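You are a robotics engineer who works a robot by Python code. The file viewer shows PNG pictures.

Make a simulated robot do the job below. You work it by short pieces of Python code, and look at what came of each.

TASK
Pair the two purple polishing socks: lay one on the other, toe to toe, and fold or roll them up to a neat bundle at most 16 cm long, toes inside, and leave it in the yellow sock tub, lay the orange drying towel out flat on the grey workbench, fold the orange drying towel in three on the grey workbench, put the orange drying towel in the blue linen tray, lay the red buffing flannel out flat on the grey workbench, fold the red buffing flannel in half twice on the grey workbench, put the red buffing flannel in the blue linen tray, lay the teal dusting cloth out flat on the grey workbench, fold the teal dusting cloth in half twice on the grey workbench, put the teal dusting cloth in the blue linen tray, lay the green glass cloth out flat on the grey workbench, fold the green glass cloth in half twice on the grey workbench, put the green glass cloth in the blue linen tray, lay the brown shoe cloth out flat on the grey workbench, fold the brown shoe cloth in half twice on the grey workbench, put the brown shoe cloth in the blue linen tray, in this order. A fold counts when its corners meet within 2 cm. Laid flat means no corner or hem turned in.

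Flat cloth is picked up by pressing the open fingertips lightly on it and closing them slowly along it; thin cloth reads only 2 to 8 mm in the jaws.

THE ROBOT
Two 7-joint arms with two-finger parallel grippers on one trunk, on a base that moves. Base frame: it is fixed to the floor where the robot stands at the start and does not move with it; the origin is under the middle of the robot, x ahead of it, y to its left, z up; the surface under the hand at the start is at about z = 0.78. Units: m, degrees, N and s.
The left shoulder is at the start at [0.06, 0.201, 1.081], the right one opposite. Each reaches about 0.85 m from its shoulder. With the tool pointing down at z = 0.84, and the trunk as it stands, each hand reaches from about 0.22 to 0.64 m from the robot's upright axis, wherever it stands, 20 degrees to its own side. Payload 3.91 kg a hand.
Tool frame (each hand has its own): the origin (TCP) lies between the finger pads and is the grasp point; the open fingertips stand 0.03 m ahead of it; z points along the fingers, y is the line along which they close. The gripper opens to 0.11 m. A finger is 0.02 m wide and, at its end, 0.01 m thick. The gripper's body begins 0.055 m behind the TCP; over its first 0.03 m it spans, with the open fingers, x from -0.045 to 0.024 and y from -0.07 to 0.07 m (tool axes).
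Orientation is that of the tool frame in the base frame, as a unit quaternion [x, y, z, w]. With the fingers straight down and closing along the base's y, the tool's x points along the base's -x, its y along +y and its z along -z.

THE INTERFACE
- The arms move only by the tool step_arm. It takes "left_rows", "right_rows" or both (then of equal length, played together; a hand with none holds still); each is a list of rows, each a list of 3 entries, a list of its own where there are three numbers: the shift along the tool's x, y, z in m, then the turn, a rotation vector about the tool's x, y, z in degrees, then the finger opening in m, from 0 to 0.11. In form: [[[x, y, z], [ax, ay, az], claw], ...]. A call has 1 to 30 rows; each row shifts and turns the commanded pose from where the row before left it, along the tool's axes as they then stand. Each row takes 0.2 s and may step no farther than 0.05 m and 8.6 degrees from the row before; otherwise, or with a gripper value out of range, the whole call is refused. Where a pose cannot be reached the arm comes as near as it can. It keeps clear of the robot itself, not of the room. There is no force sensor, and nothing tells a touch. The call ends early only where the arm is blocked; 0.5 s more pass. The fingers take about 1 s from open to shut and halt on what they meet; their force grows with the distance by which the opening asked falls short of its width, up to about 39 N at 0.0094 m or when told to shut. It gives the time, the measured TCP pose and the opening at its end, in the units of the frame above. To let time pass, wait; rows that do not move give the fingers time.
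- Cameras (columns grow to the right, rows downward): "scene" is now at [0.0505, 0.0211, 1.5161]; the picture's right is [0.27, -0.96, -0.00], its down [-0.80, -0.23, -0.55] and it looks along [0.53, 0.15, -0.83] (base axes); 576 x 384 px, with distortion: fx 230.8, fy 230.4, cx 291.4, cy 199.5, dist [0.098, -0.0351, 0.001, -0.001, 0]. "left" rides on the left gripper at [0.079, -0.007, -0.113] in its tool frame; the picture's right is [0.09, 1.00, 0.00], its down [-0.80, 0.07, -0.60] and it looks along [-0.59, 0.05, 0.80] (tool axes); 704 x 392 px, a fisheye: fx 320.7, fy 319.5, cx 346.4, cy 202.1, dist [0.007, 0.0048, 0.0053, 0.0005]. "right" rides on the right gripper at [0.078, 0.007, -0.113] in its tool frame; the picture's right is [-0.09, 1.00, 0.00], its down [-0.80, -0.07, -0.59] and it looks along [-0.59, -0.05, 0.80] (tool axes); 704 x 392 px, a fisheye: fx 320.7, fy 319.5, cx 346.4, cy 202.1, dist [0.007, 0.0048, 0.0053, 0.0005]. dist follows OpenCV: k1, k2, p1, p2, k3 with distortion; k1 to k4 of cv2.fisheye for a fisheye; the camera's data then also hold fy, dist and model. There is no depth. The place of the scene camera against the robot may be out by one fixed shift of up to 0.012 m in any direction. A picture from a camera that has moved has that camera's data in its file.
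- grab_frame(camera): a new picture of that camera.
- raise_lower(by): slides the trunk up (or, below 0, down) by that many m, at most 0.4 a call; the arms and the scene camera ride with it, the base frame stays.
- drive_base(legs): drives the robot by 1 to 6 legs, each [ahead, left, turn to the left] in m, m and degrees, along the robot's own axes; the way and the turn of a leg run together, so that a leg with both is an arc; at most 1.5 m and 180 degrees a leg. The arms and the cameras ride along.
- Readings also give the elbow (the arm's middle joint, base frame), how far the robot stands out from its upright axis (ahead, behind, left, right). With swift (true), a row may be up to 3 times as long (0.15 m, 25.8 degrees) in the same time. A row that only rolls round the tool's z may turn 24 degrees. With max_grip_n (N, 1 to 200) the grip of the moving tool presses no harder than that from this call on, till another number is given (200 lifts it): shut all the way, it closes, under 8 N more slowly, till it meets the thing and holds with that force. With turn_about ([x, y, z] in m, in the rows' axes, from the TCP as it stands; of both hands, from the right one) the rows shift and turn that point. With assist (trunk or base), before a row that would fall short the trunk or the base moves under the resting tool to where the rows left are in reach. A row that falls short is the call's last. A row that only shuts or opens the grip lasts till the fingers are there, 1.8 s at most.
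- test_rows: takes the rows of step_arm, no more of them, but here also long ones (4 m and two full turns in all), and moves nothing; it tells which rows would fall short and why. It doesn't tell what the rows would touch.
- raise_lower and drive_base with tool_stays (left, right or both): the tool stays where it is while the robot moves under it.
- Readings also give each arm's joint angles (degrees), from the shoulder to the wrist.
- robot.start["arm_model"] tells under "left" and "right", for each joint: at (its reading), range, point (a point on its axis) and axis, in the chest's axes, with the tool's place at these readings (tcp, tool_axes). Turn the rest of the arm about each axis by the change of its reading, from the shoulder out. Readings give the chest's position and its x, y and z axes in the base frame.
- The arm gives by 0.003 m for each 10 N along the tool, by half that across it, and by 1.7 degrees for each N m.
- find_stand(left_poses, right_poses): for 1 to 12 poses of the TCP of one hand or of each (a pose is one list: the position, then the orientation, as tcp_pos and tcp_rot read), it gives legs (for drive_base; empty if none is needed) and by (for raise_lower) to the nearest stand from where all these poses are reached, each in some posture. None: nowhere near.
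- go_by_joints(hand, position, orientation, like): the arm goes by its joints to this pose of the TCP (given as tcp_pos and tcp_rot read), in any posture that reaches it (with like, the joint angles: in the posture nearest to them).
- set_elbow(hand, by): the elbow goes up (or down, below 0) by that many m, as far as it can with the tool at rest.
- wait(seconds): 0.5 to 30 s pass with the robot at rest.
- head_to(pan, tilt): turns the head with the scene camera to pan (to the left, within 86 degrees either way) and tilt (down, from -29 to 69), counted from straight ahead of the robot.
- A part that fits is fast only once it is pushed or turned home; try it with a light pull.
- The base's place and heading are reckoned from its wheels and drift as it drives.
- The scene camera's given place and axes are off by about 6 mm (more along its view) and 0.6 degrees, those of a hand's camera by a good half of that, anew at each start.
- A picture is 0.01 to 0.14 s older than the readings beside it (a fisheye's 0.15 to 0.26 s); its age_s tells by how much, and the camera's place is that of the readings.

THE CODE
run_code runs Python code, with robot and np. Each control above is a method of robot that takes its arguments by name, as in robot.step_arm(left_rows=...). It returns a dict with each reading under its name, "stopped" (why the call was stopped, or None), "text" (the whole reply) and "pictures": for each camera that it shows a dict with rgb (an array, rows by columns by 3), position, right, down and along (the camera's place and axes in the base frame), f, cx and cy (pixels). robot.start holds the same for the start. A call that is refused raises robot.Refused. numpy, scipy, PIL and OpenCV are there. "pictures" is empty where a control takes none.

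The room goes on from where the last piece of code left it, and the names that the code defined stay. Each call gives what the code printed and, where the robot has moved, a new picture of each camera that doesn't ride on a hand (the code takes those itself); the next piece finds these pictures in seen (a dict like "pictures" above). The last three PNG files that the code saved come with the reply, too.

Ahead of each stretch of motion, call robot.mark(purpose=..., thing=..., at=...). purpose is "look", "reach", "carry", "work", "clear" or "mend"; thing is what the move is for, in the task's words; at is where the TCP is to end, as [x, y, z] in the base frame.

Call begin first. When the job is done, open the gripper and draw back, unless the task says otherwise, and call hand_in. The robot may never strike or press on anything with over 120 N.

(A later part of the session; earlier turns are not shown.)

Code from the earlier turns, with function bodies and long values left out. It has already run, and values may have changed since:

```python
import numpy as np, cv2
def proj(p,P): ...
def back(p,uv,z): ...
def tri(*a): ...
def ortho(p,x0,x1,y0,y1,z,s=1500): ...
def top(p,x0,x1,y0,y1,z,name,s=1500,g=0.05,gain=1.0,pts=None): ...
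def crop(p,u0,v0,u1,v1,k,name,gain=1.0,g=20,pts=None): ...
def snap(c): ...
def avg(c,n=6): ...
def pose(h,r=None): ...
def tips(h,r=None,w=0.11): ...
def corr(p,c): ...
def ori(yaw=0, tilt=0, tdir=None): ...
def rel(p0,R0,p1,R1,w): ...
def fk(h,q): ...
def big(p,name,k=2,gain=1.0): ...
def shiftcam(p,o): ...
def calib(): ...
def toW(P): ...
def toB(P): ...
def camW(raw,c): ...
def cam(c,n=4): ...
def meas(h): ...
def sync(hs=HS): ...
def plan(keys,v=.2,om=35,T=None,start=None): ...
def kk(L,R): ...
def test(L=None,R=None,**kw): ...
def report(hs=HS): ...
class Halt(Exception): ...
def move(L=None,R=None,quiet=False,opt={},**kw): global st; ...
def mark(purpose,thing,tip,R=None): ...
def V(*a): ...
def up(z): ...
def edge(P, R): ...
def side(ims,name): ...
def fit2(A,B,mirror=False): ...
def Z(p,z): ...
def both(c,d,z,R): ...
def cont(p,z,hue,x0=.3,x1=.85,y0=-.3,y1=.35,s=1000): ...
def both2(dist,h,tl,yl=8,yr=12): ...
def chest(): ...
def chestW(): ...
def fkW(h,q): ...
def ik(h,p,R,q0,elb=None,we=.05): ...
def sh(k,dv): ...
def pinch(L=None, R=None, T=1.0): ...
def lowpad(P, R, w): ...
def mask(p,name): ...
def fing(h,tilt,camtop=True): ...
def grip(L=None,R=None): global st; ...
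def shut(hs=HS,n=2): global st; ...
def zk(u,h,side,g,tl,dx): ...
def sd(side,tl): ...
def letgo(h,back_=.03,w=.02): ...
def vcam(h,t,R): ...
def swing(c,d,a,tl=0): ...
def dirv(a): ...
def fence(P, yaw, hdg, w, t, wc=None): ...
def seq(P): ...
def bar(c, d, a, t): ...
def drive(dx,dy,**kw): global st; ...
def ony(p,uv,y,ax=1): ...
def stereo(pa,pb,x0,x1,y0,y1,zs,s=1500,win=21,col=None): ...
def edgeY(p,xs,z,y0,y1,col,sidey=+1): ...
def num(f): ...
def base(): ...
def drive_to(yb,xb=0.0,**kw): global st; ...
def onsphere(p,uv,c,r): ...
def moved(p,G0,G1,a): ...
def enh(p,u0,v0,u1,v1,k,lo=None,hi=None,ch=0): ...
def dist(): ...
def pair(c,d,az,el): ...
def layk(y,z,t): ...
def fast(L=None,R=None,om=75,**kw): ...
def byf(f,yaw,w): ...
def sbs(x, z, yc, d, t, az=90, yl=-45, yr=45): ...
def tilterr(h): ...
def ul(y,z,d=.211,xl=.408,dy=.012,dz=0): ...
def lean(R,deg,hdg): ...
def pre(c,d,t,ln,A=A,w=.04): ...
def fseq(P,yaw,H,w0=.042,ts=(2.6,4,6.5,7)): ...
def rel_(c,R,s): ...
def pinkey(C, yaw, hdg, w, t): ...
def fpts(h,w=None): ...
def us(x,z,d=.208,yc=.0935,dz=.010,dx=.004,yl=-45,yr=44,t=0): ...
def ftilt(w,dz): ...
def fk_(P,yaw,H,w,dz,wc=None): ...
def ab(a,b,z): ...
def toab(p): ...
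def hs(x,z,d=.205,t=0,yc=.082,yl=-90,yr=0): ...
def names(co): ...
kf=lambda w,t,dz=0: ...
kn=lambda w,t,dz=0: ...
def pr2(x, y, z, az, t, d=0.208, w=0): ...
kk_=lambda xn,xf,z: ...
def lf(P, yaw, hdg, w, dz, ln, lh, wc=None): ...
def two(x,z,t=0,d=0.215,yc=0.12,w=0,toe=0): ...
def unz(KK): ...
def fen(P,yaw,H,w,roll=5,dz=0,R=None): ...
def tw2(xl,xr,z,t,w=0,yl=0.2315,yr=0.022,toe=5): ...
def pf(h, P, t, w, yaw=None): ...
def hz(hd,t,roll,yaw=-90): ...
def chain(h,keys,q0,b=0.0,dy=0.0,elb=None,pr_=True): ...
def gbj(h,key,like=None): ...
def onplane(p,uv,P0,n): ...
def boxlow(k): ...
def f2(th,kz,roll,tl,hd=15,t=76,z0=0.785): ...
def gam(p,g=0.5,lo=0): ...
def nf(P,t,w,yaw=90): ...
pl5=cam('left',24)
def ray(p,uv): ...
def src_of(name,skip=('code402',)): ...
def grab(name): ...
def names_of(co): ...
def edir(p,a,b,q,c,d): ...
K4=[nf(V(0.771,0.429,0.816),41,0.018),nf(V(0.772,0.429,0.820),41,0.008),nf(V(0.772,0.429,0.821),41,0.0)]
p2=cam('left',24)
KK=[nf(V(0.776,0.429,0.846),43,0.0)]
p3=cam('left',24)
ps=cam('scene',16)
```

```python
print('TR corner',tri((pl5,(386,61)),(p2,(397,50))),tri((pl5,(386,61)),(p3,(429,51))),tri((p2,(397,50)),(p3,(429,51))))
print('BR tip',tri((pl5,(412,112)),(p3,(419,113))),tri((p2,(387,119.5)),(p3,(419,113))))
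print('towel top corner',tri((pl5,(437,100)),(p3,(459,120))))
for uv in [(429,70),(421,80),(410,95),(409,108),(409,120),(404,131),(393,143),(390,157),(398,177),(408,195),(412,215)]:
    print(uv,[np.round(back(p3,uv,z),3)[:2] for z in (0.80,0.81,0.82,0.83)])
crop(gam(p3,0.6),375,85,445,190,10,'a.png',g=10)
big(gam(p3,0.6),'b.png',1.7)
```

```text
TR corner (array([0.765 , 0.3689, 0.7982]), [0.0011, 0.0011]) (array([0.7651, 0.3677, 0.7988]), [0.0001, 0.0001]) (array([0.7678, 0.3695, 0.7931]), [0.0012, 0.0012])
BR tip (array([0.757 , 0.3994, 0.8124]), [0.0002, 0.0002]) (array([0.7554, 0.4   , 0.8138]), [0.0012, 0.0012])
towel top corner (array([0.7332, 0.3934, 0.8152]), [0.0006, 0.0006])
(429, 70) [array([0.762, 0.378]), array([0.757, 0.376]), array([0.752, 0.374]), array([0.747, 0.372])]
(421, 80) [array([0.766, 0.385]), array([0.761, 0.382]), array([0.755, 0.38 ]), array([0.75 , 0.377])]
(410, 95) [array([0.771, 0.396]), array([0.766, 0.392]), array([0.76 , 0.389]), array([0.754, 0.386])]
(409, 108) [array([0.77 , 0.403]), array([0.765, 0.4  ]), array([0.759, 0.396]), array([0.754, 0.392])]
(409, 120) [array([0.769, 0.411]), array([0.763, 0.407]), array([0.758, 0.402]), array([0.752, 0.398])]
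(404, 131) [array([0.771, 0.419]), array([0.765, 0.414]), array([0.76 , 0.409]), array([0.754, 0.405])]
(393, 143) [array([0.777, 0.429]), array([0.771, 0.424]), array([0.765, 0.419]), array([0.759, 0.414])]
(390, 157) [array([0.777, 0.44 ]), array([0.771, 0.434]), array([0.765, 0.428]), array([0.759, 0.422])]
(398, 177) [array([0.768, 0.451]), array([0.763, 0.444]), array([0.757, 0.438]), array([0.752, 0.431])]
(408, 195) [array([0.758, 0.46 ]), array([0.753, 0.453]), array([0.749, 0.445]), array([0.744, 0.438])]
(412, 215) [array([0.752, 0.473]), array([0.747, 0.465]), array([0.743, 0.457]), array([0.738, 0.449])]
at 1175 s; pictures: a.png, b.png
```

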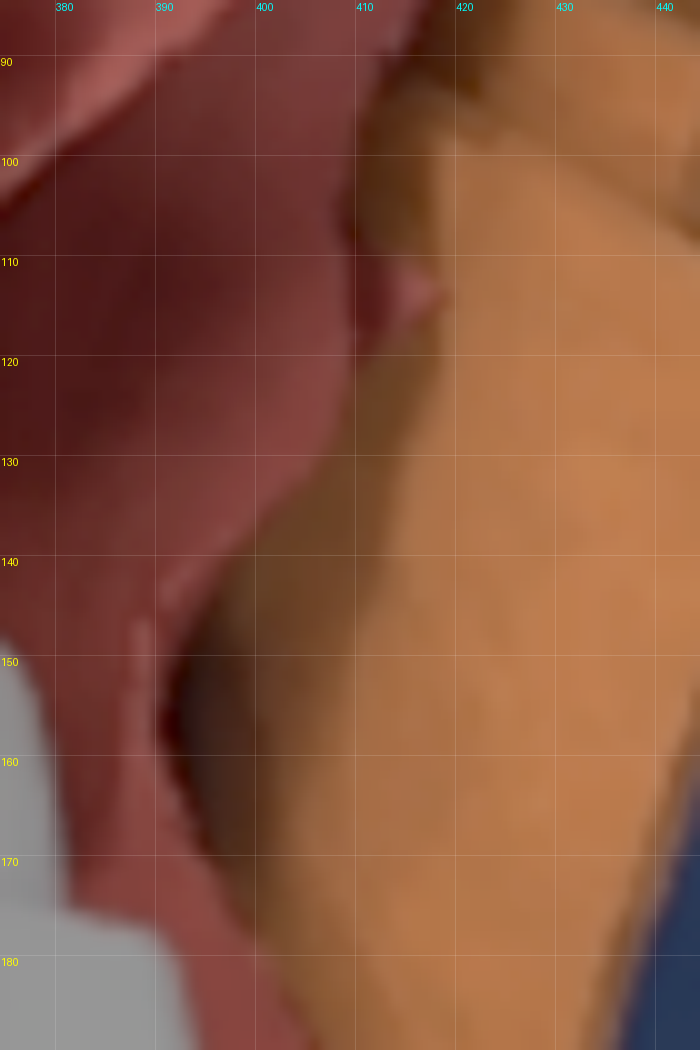

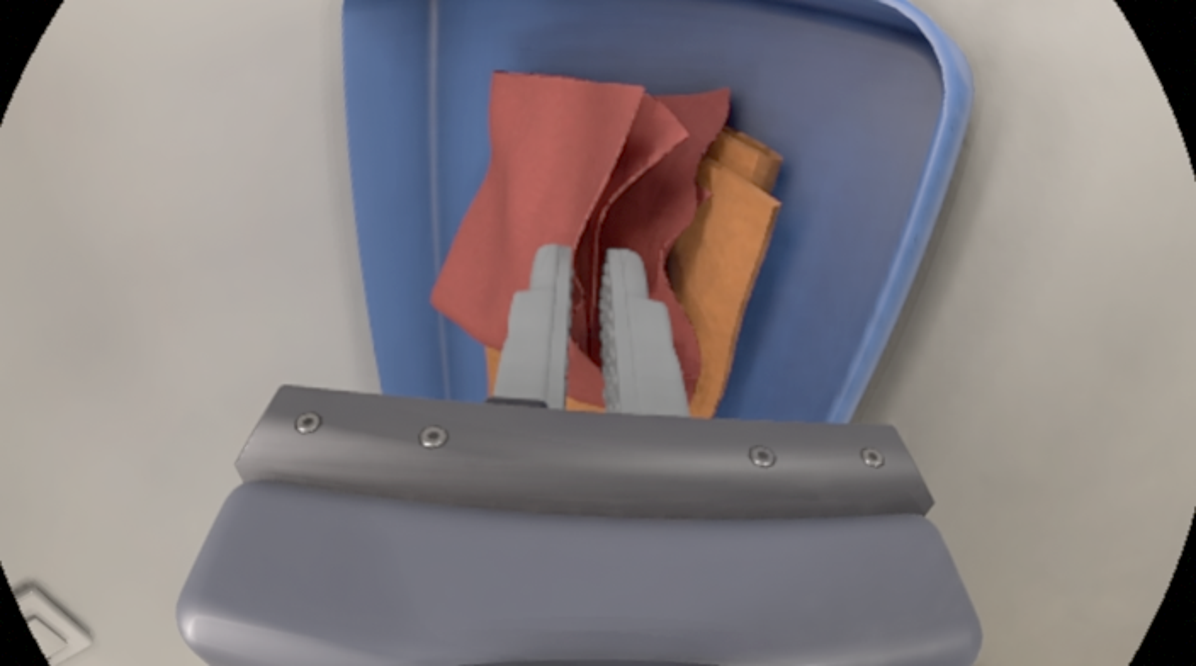

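```python
K1=[nf(V(0.773,0.433,0.826),41,0.0)]
K2_=[nf(V(0.770,0.433,0.824),41,0.022)]
K3=[nf(V(0.752,0.433,0.838),41,0.03),nf(V(0.742,0.42,0.838),41,0.035),nf(V(0.746,0.405,0.832),41,0.04)]
mark('mend','red buffing flannel',K3[-1][0],K3[-1][1])
if test(K1+K2_+K3,None,v=0.04):
    move(K1,None,v=0.04,quiet=True); move(K2_,None,T=[0.7],quiet=True); move(K3,None,v=0.05)
p4=cam('left',24); crop(gam(p4,0.55),330,50,450,240,5,'b.png',g=10); big(p4,'a.png',1.5,gain=1.3)
```

```text
test 12 every row is in reach
t 1179.0 rows 7
left tip [0.759  0.4038 0.8441] err mm [-2.1 -1.2 -1. ] deg 0.3 w 0.0395 q [-21.3, 70.5, -36.3, 67.5, 40.1, 10.2, 64.3] elb [0.36 0.38 1.23]
at 1179 s; pictures: scene, b.png, a.png
```

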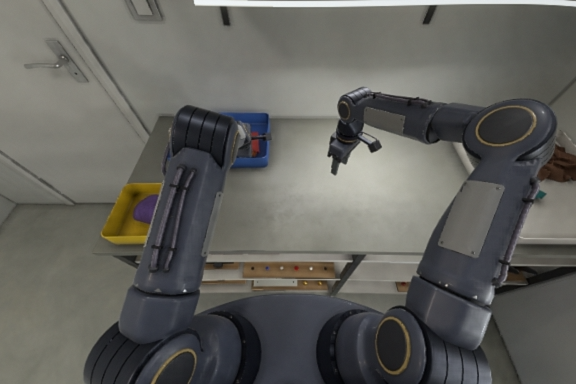

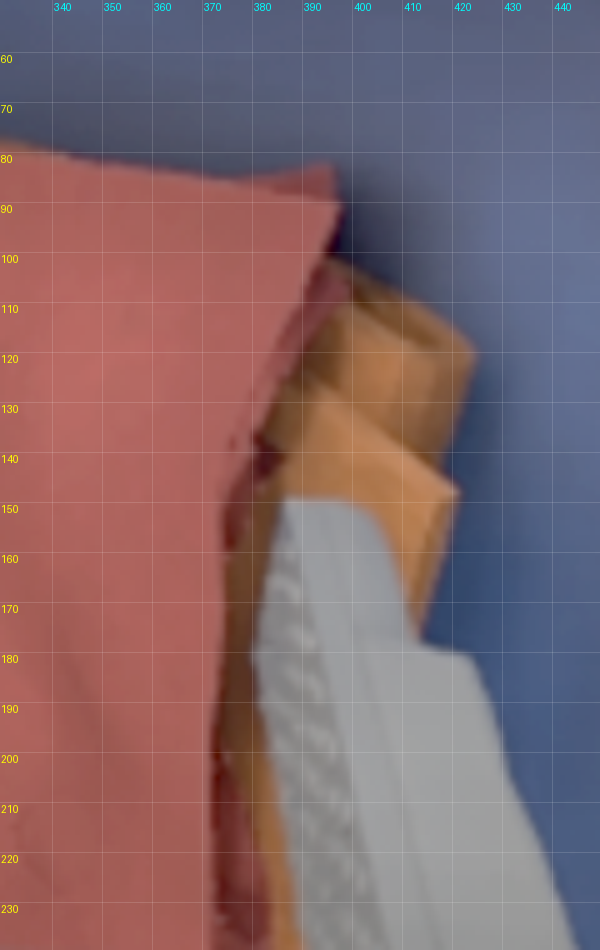

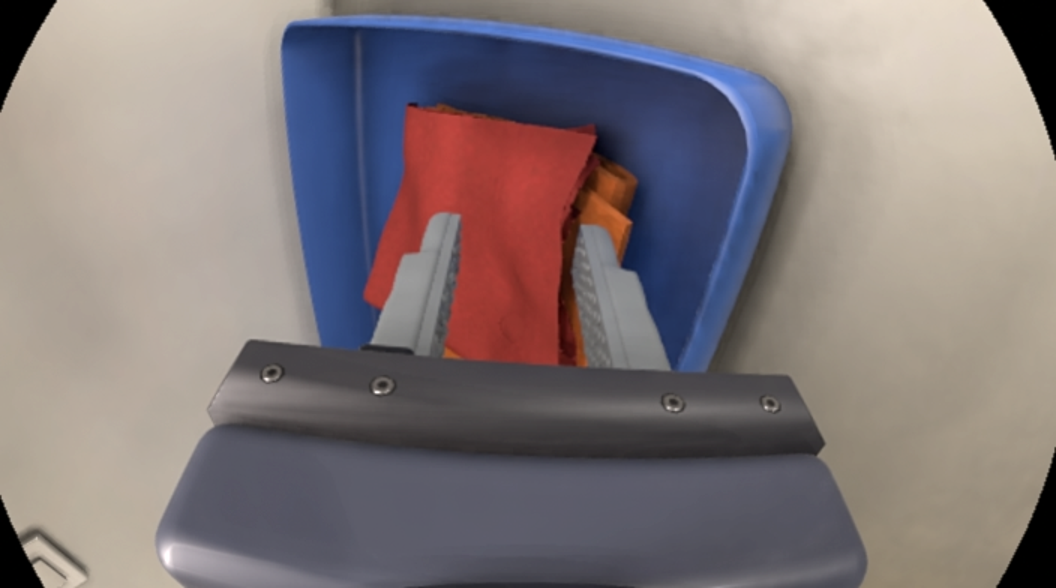

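```python
KK=[nf(V(0.7545,0.404,0.8215),41,0.04),nf(V(0.7675,0.404,0.811),41,0.04)]
mark('mend','red buffing flannel',KK[-1][0],KK[-1][1])
if test(KK,None,v=0.035): move(KK,None,v=0.035)
p5=cam('left',24); crop(gam(p5,0.55),330,50,450,240,5,'b.png',g=10); big(p5,'a.png',1.5,gain=1.3)
ps=cam('scene',16); crop(ps,215,120,275,165,16,'c.png',gain=1.5,g=0)
```

```text
test 6 every row is in reach
t 1180.5 rows 6
left tip [0.7812 0.4039 0.8233] err mm [-1.4 -0.1 -0.9] deg 0.4 w 0.0394 q [-19.1, 76.1, -38.0, 59.6, 40.5, 12.8, 66.6] elb [0.38 0.38 1.19]
at 1181 s; pictures: scene, b.png, a.png, c.png
```

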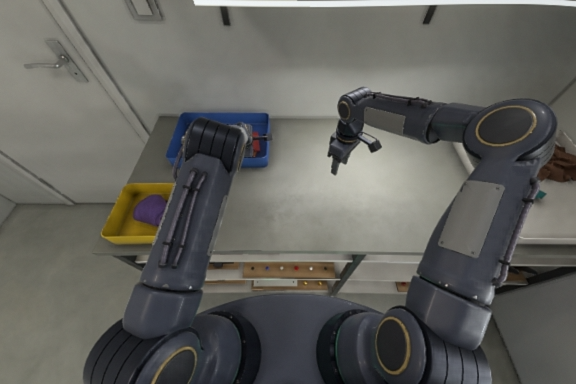

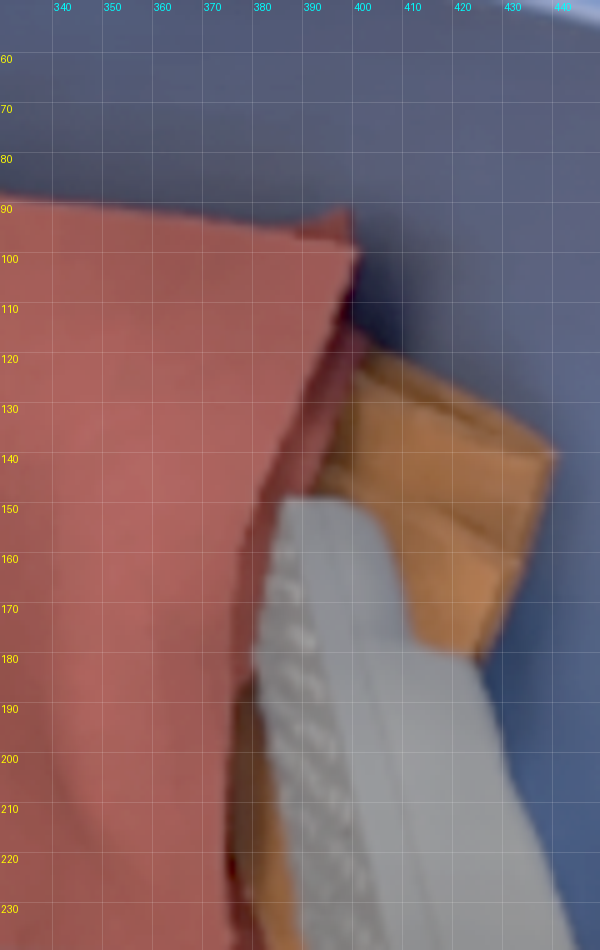

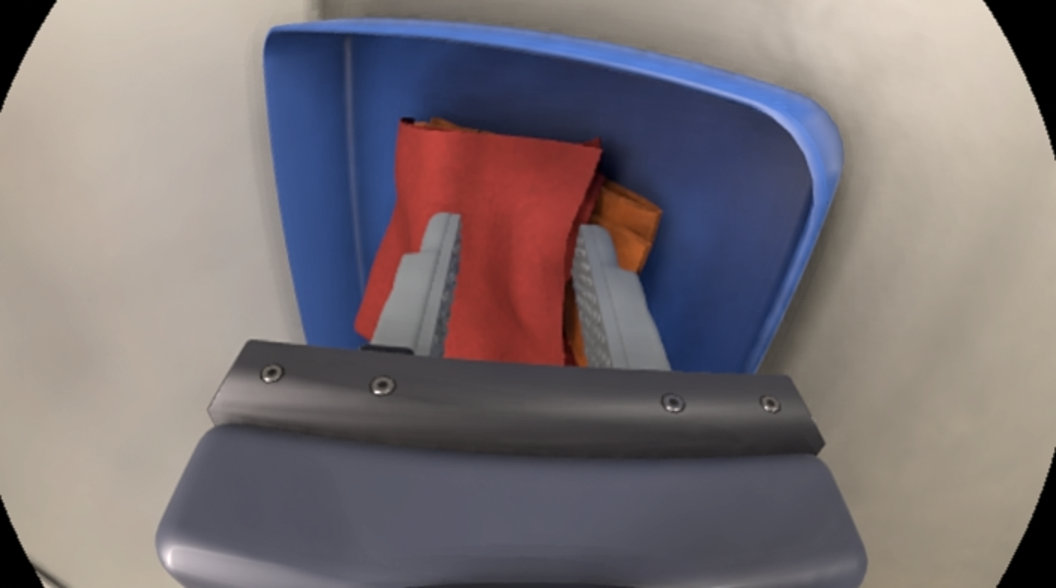

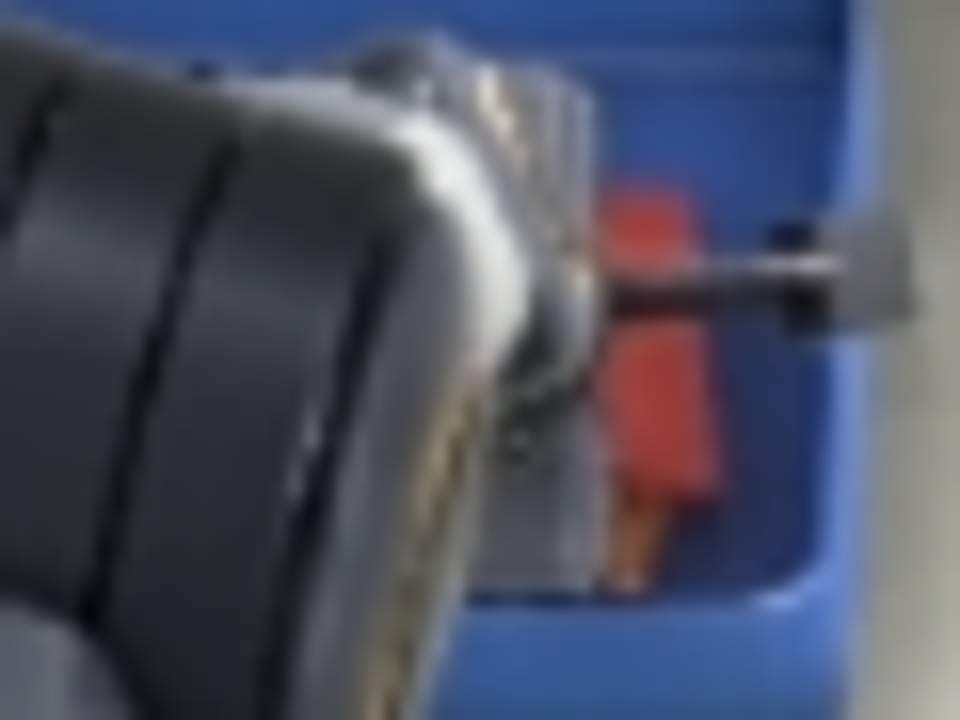

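```python
KK=[nf(V(0.755,0.405,0.826),41,0.04),nf(V(0.748,0.42,0.826),42,0.04),nf(V(0.752,0.426,0.8205),42,0.04)]
mark('mend','red buffing flannel',KK[-1][0],KK[-1][1])
if test(KK,None,v=0.04): move(KK,None,v=0.04)
p6=cam('left',24); crop(gam(p6,0.55),330,40,450,240,5,'b.png',g=10)
for uv in [(375,150),(380,130),(385,110)]:
    print(uv,[np.round(back(p6,uv,z),3)[:2] for z in (0.81,0.82,0.83)])
```

```text
test 7 every row is in reach
t 1182.4 rows 7
left tip [0.7662 0.4253 0.8339] err mm [-0.7 -0.7  0. ] deg 0.2 w 0.0395 q [-16.1, 70.5, -31.7, 66.3, 39.2, 7.3, 60.4] elb [0.38 0.41 1.22]
(375, 150) [array([0.766, 0.425]), array([0.76 , 0.419]), array([0.753, 0.413])]
(380, 130) [array([0.765, 0.412]), array([0.759, 0.407]), array([0.752, 0.402])]
(385, 110) [array([0.764, 0.4  ]), array([0.758, 0.396]), array([0.751, 0.392])]
at 1182 s; pictures: scene, b.png
```

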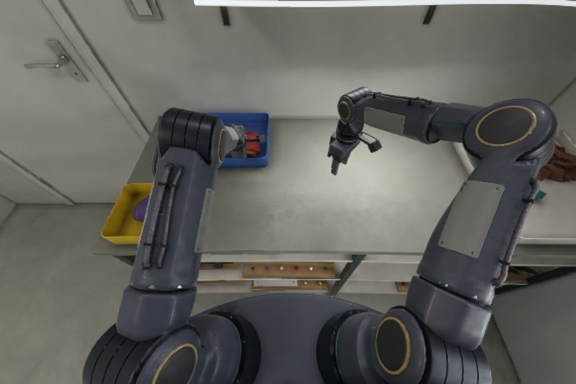

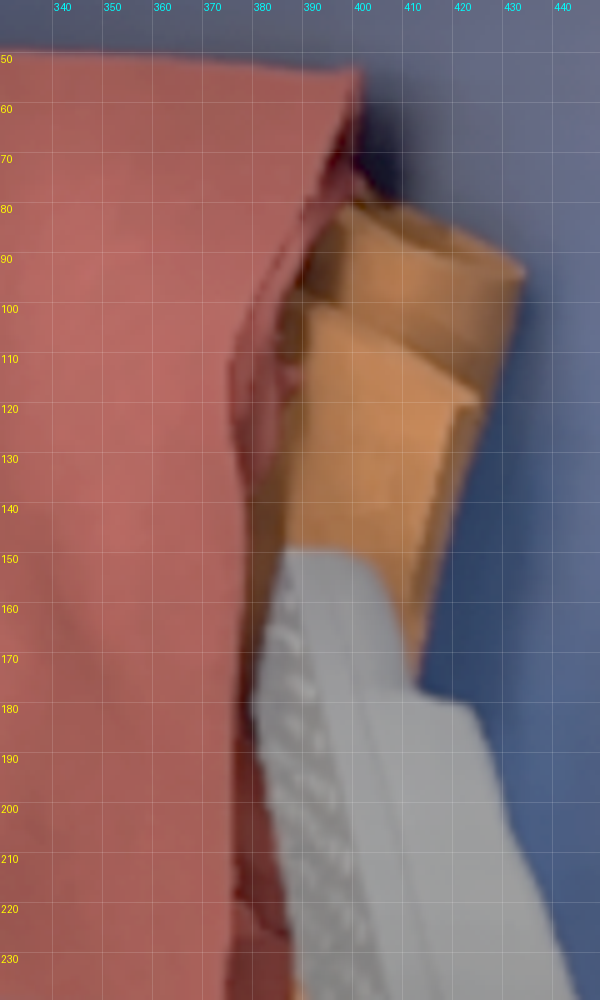

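```python
KK=[nf(V(0.760,0.428,0.816),42,0.04),nf(V(0.7675,0.428,0.8135),42,0.04),nf(V(0.7775,0.428,0.8055),42,0.04)]
mark('mend','red buffing flannel',KK[-1][0],KK[-1][1])
print([boxlow(k) for k in KK])
if test(KK,None,v=0.025): move(KK,None,v=0.025)
p7=cam('left',24); crop(gam(p7,0.55),330,40,450,240,5,'b.png',g=10); big(p7,'a.png',1.5,gain=1.3)
```

```text
[(None, np.float64(0.846)), (None, np.float64(0.843)), (None, np.float64(0.835))]
test 8 every row is in reach
t 1184.2 rows 8
left tip [0.7911 0.4275 0.8189] err mm [-1.2 -0.5  0. ] deg 0.1 w 0.0394 q [-14.8, 75.8, -34.9, 57.7, 39.7, 11.4, 63.2] elb [0.39 0.4  1.19]
at 1184 s; pictures: scene, b.png, a.png
```

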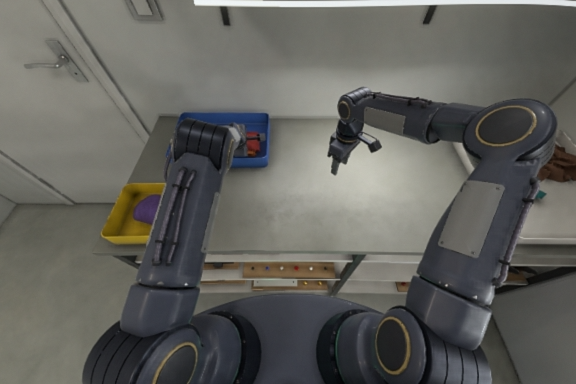

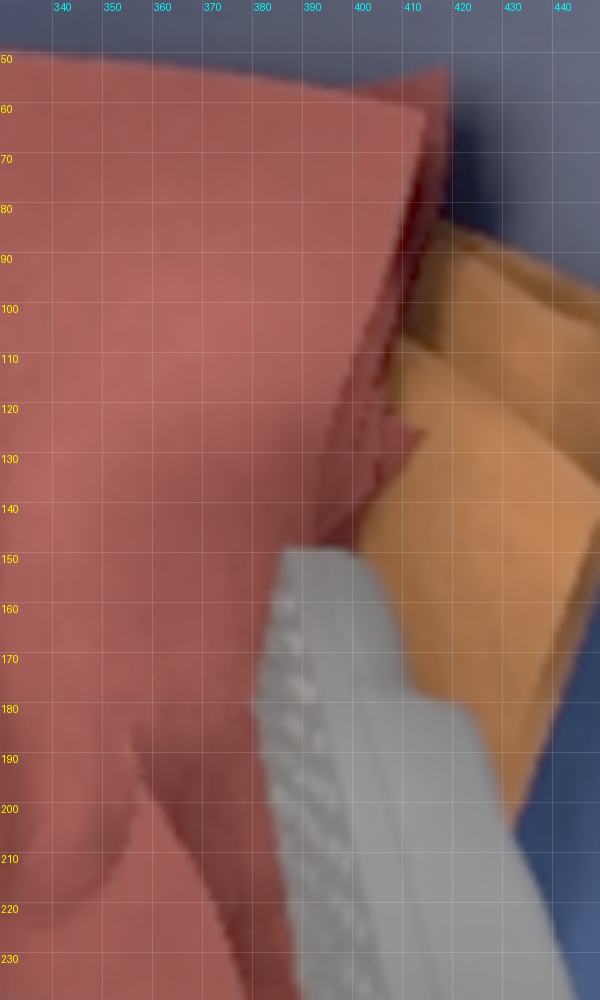

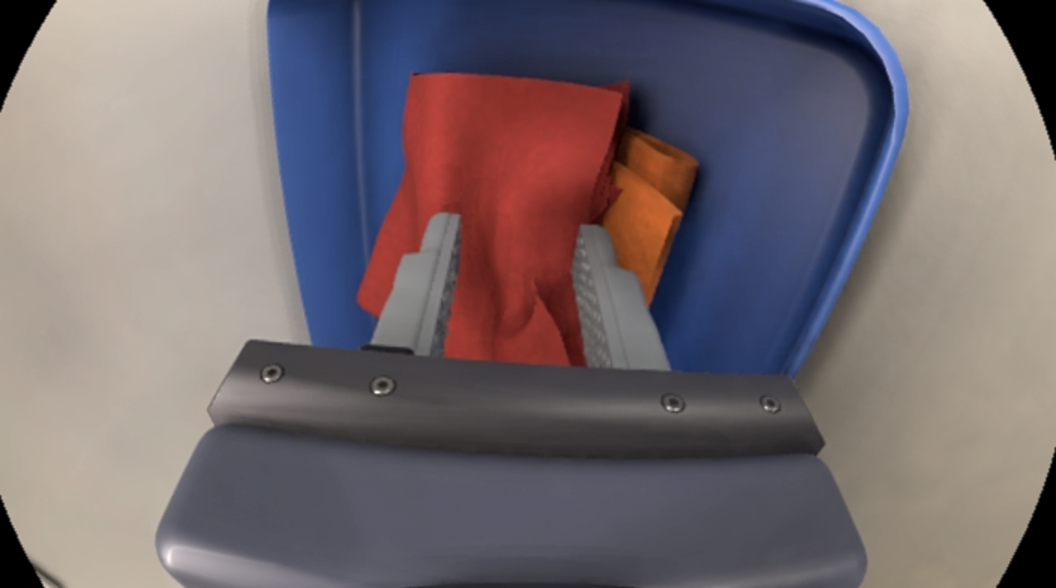

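```python
KK=[nf(V(0.772,0.428,0.818),42,0.04),nf(V(0.762,0.43,0.838),42,0.04),nf(V(0.757,0.44,0.85),42,0.06)]
mark('mend','red buffing flannel',KK[-1][0],KK[-1][1])
if test(KK,None,v=0.04): move(KK,None,v=0.04)
p8=cam('left',24); crop(gam(p8,0.55),340,10,460,240,5,'b.png',g=10); big(p8,'a.png',1.5,gain=1.3)
ps=cam('scene',16); crop(ps,215,120,275,165,16,'c.png',gain=1.5,g=0)
```

```text
test 9 every row is in reach
t 1186.3 rows 9
left tip [0.7776 0.4399 0.8699] err mm [-1.7 -0.1 -0.2] deg 0.2 w 0.0603 q [-17.9, 68.4, -37.1, 64.0, 41.4, 13.8, 60.3] elb [0.36 0.4  1.23]
at 1186 s; pictures: scene, b.png, a.png, c.png
```

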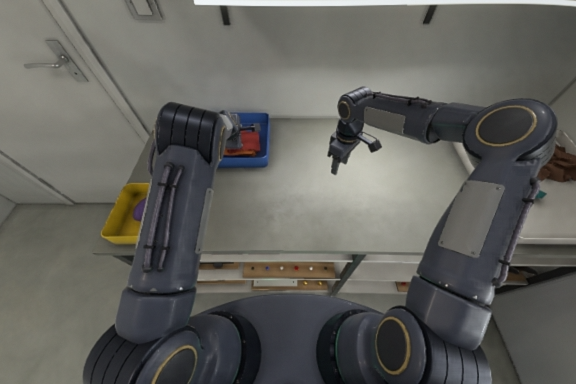

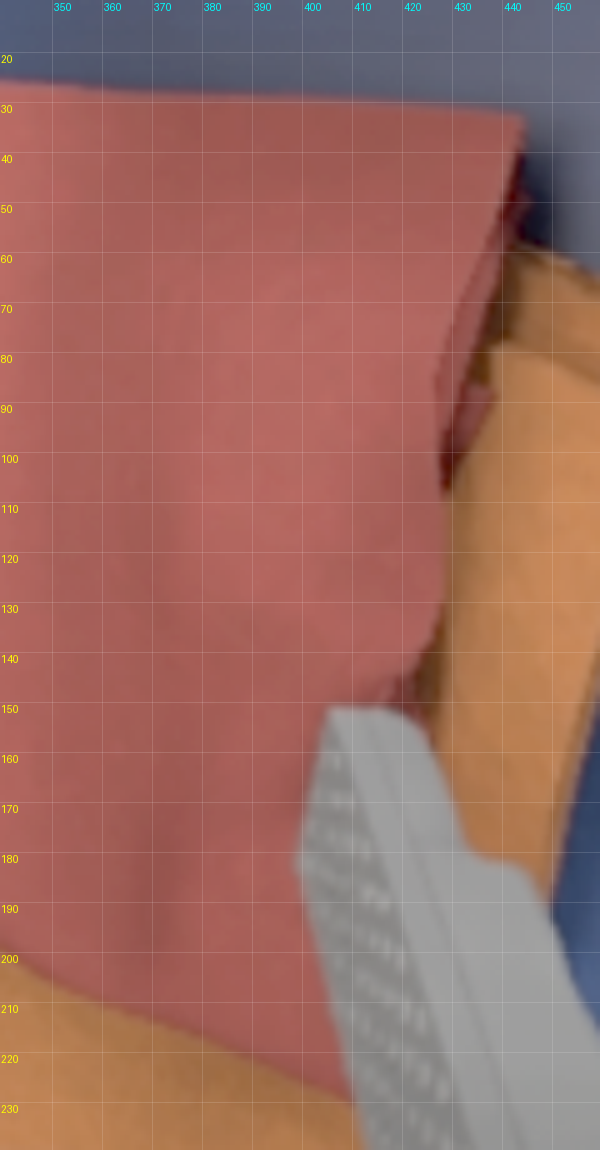

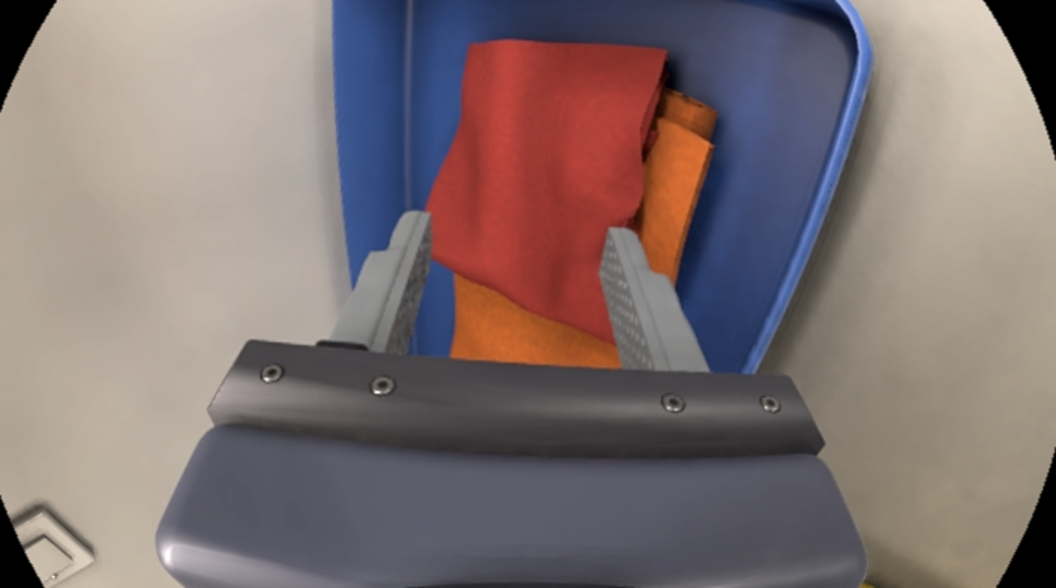

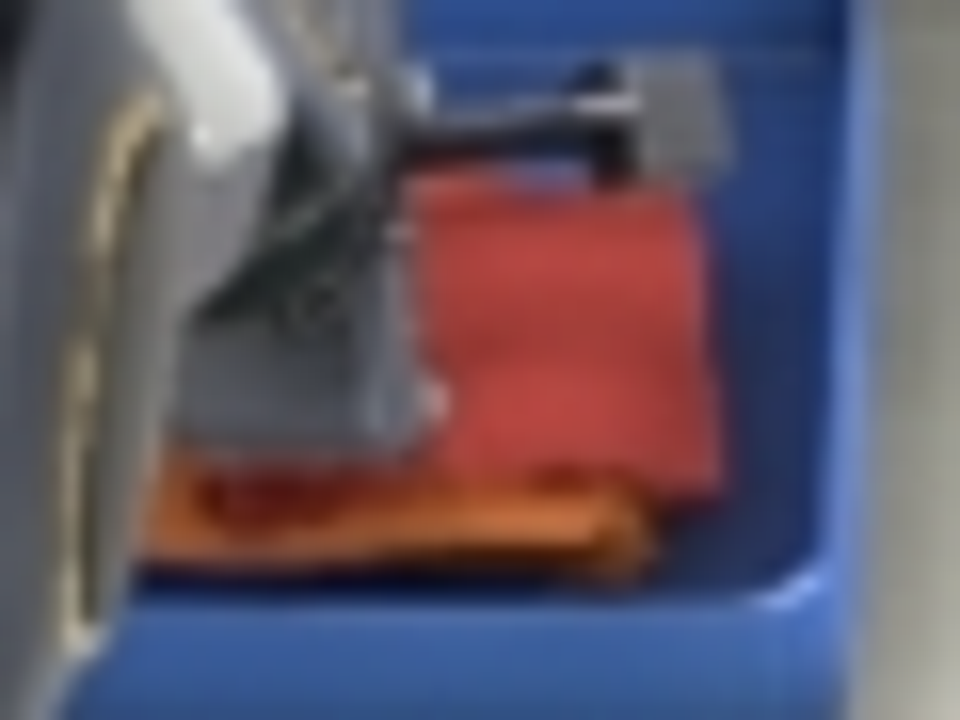

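```python
def ff(Pf,w,yaw=112,t=17,td=0,H=22):
    R=ori(yaw,t,td); y=R.as_matrix()[:,1]; y=y if y@dirv(H)>0 else -y
    return (np.array(Pf)-y*w/2,R,w)
KK=[ff(V(0.778,0.40,0.865),0.04,yaw=100,t=28),ff(V(0.778,0.385,0.835),0.033)]
mark('mend','red buffing flannel',KK[-1][0],KK[-1][1])
print(test(KK+[ff(V(0.783,0.384,0.803),0.033)],None))
if test(KK,None,v=0.08): move(KK,None,v=0.08)
p9=cam('left',24); crop(gam(p9,0.55),310,70,450,240,6,'b.png',g=10); big(p9,'a.png',1.5,gain=1.3)
```

```text
test 7 every row is in reach
True
test 7 every row is in reach
t 1188.3 rows 7
left tip [0.7639 0.3782 0.832 ] err mm [ 0.6 -0.6  1.5] deg 0.3 w 0.0334 q [-17.4, 86.0, -56.2, 29.6, 38.6, 58.8, 108.8] elb [0.39 0.36 1.14]
at 1188 s; pictures: scene, b.png, a.png
```

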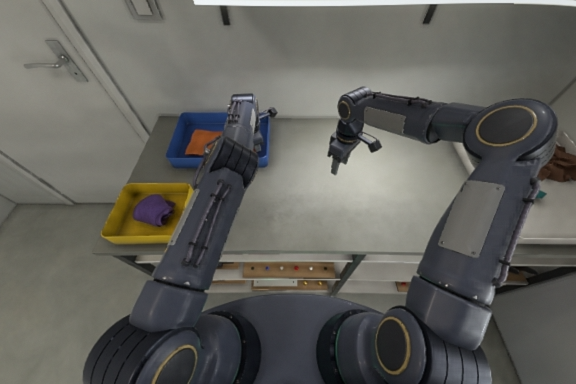

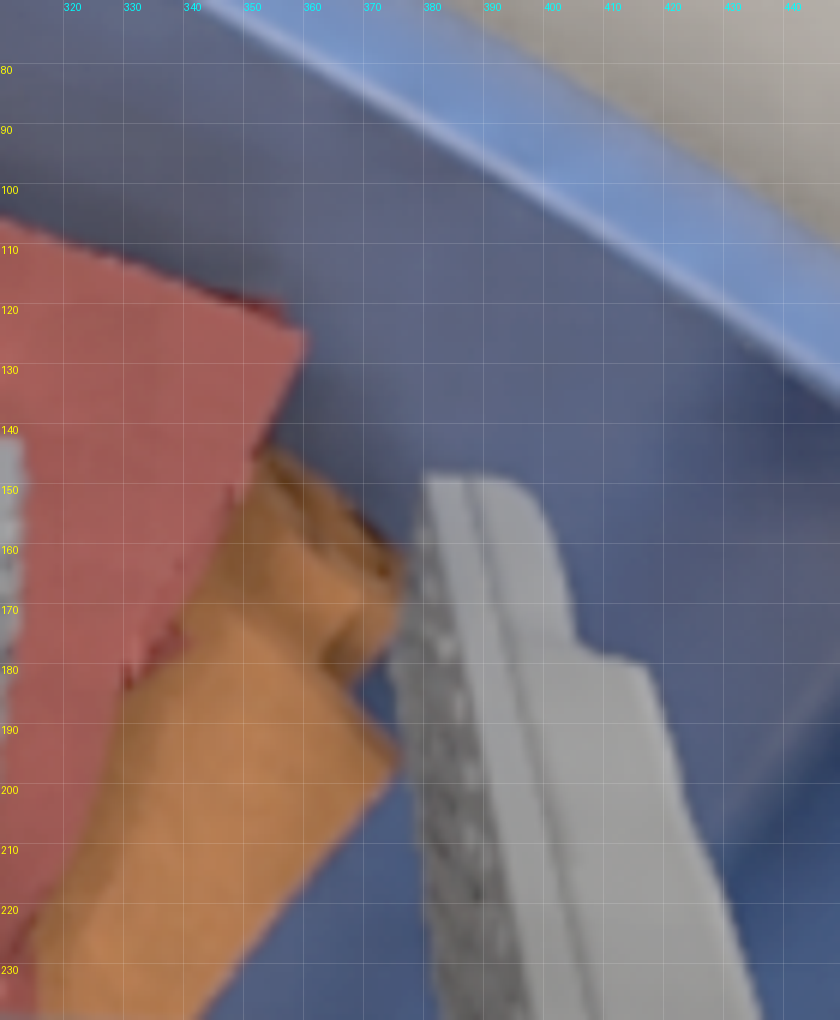

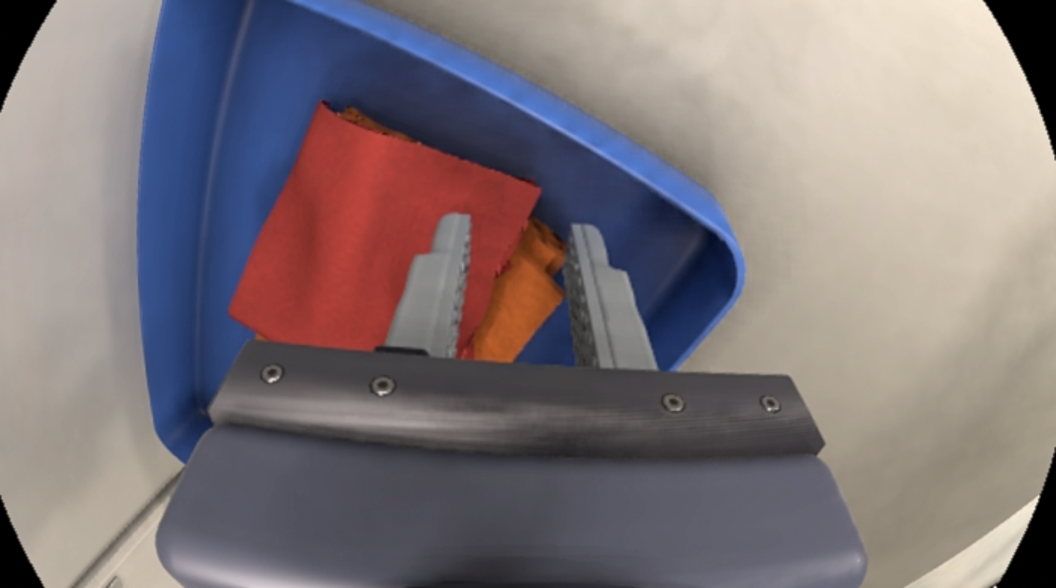

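```python
print('BL',tri((p8,(445,33)),(p9,(361,125))))
print('TL',tri((p8,(446,50)),(p9,(349,152))))
print('TR?',tri((p7,(420,53)),(p9,(356,119.5))),tri((pl5,(386,61)),(p9,(356,119.5))))
print('BR',tri((p8,(439,88)),(p9,(342,176))))
print('towel top c',tri((p6,(425,120)),(p9,(377,195))))
print('towel loop',tri((p6,(434,94)),(p9,(377,163))))
print('towel end at red edge',tri((p6,(400,79)),(p9,(353,144))))
top(gam(p9,0.6),0.71,0.89,0.33,0.45,0.805,'a.png',s=6000,g=0.01)
for uv in [(380,90),(420,116)]: print('rim',back(p9,uv,0.84))
```

```text
BL (array([0.7706, 0.3687, 0.7967]), [0.0012, 0.0012])
TL (array([0.7659, 0.3806, 0.807 ]), [0.0024, 0.0024])
TR? (array([0.7749, 0.3683, 0.7923]), [0.0007, 0.0007]) (array([0.7751, 0.3702, 0.7875]), [0.001, 0.001])
BR (array([0.7643, 0.4023, 0.8034]), [0.0014, 0.0014])
towel top c (array([0.7393, 0.3961, 0.8109]), [0.0006, 0.0006])
towel loop (array([0.7488, 0.3889, 0.7859]), [0.0008, 0.0008])
towel end at red edge (array([0.7689, 0.3849, 0.7908]), [0.0014, 0.0014])
rim [0.768  0.3341 0.84  ]
rim [0.7467 0.3345 0.84  ]
at 1188 s; pictures: a.png
```

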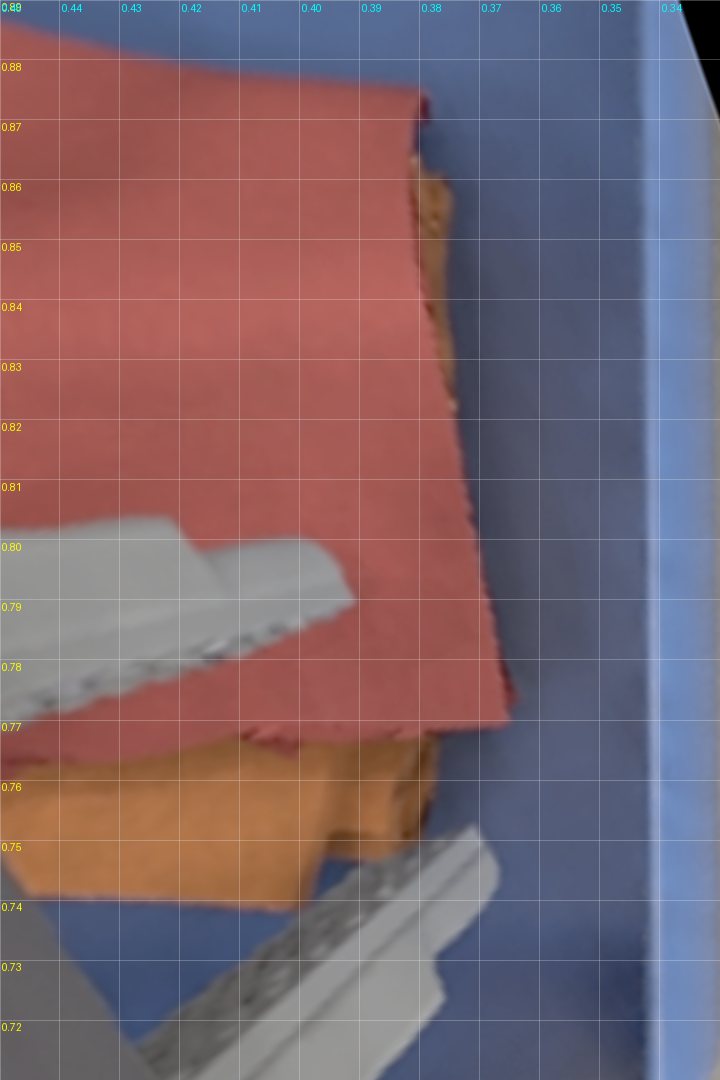

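```python
KK=[ff(V(0.786,0.381,0.818),0.033,yaw=108,H=18),ff(V(0.790,0.381,0.7995),0.033,yaw=108,H=18)]
mark('mend','red buffing flannel',KK[-1][0],KK[-1][1])
if test(KK,None,v=0.03): move(KK,None,v=0.03)
p10=cam('left',24); crop(gam(p10,0.55),290,70,430,240,6,'b.png',g=10)
```

```text
test 8 every row is in reach
t 1190.4 rows 8
left tip [0.7748 0.3744 0.7955] err mm [-0.2 -1.5  0.6] deg 0.5 w 0.0334 q [-11.7, 92.3, -55.9, 17.7, 37.3, 60.3, 108.8] elb [0.4  0.38 1.09]
at 1190 s; pictures: scene, b.png
```

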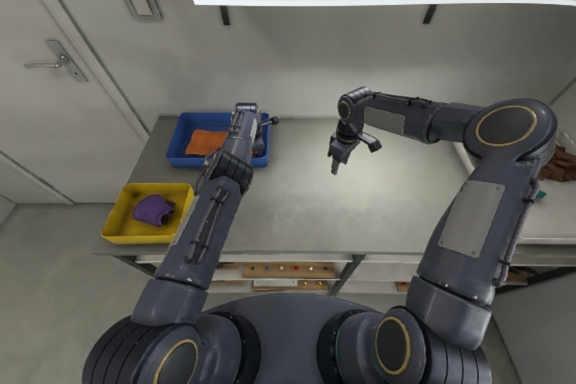

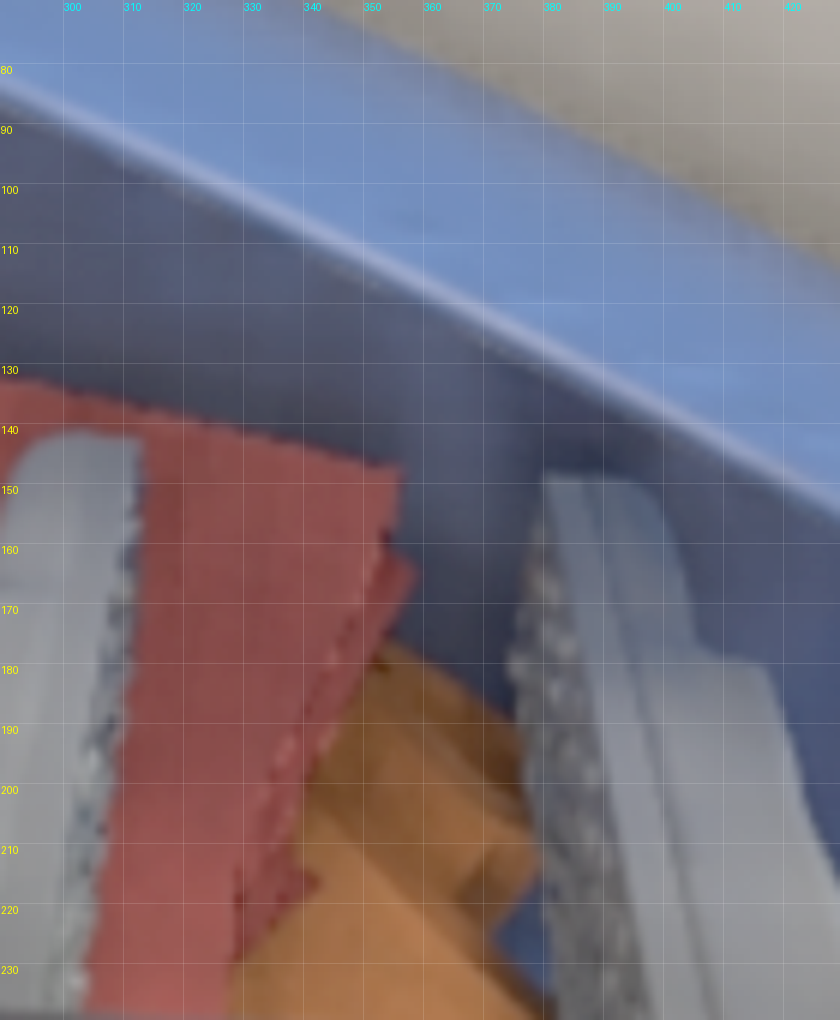

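```python
P=V(0.790,0.381,0.7995)
KK=[ff(P,0.022,yaw=108,H=18),ff(P+V(0,0,0.001),0.013,yaw=108,H=18),ff(P+V(-0.001,0,0.0025),0.006,yaw=108,H=18),ff(P+V(-0.002,0,0.003),0.0,yaw=108,H=18)]
mark('mend','red buffing flannel',KK[-1][0],KK[-1][1])
move(KK,None,T=[0.5,0.5,0.5,0.6])
p11=cam('left',24); crop(gam(p11,0.55),290,70,430,240,6,'b.png',g=10)
```

```text
t 1192.7 rows 12
left tip [0.7843 0.3782 0.8005] err mm [-3.7 -2.8 -2. ] deg 0.3 w 0.0066 q [-5.0, 96.3, -61.2, 1.4, 39.4, 67.4, 114.0] elb [0.4  0.41 1.05]
at 1193 s; pictures: scene, b.png
```

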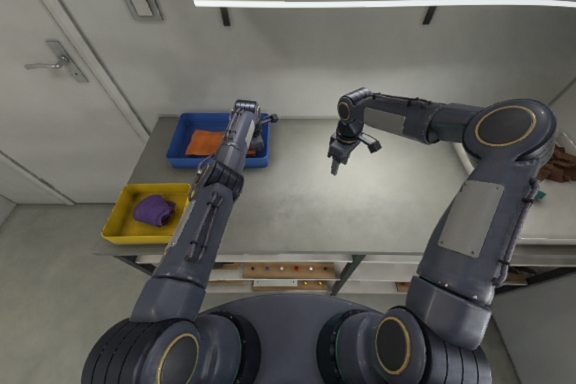

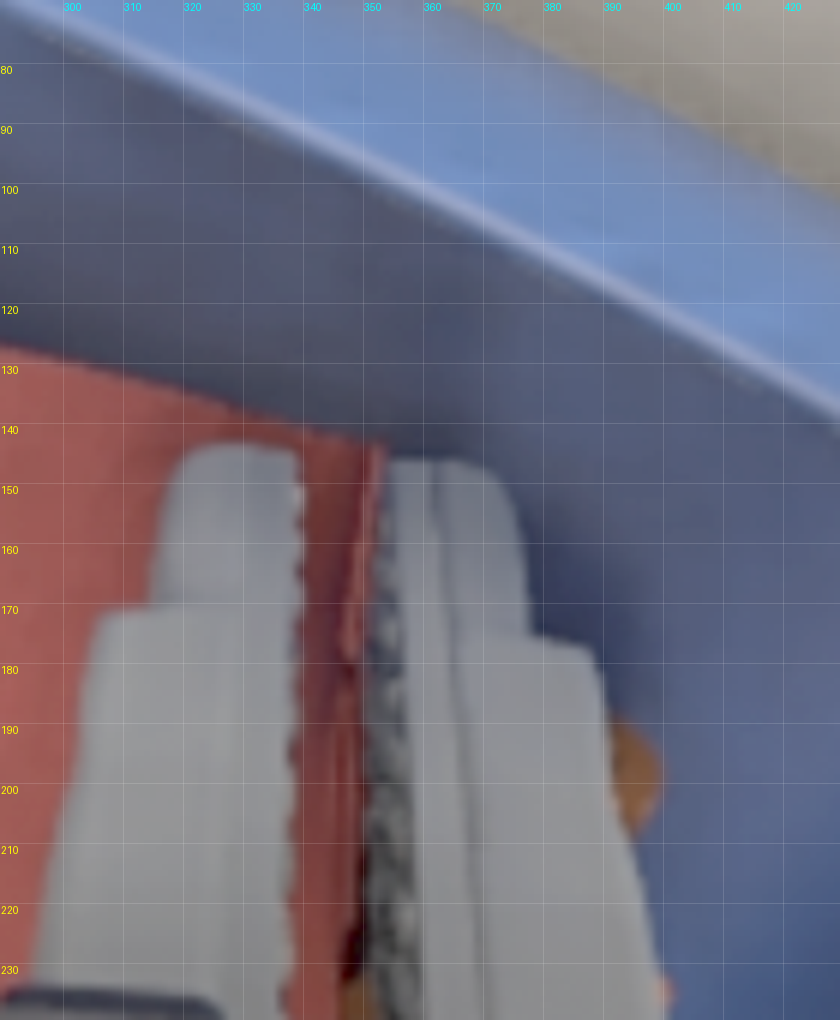

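```python
KK=[(V(0.783,0.381,0.812),ori(106,24,0),0),(V(0.783,0.384,0.828),ori(100,34,0),0)]
mark('mend','red buffing flannel',KK[-1][0],KK[-1][1])
if test(KK,None,v=0.03,om=20): move(KK,None,v=0.03,om=20)
p12=cam('left',24); crop(gam(p12,0.55),290,70,460,245,6,'b.png',g=10); big(p12,'a.png',1.5,gain=1.3)
```

```text
test 6 every row is in reach
t 1194.2 rows 6
left tip [0.7768 0.3823 0.8255] err mm [-6.2 -1.7 -2.5] deg 0.4 w 0.0021 q [-24.0, 81.3, -50.1, 53.5, 45.8, 26.6, 82.8] elb [0.37 0.34 1.18]
at 1194 s; pictures: scene, b.png, a.png
```

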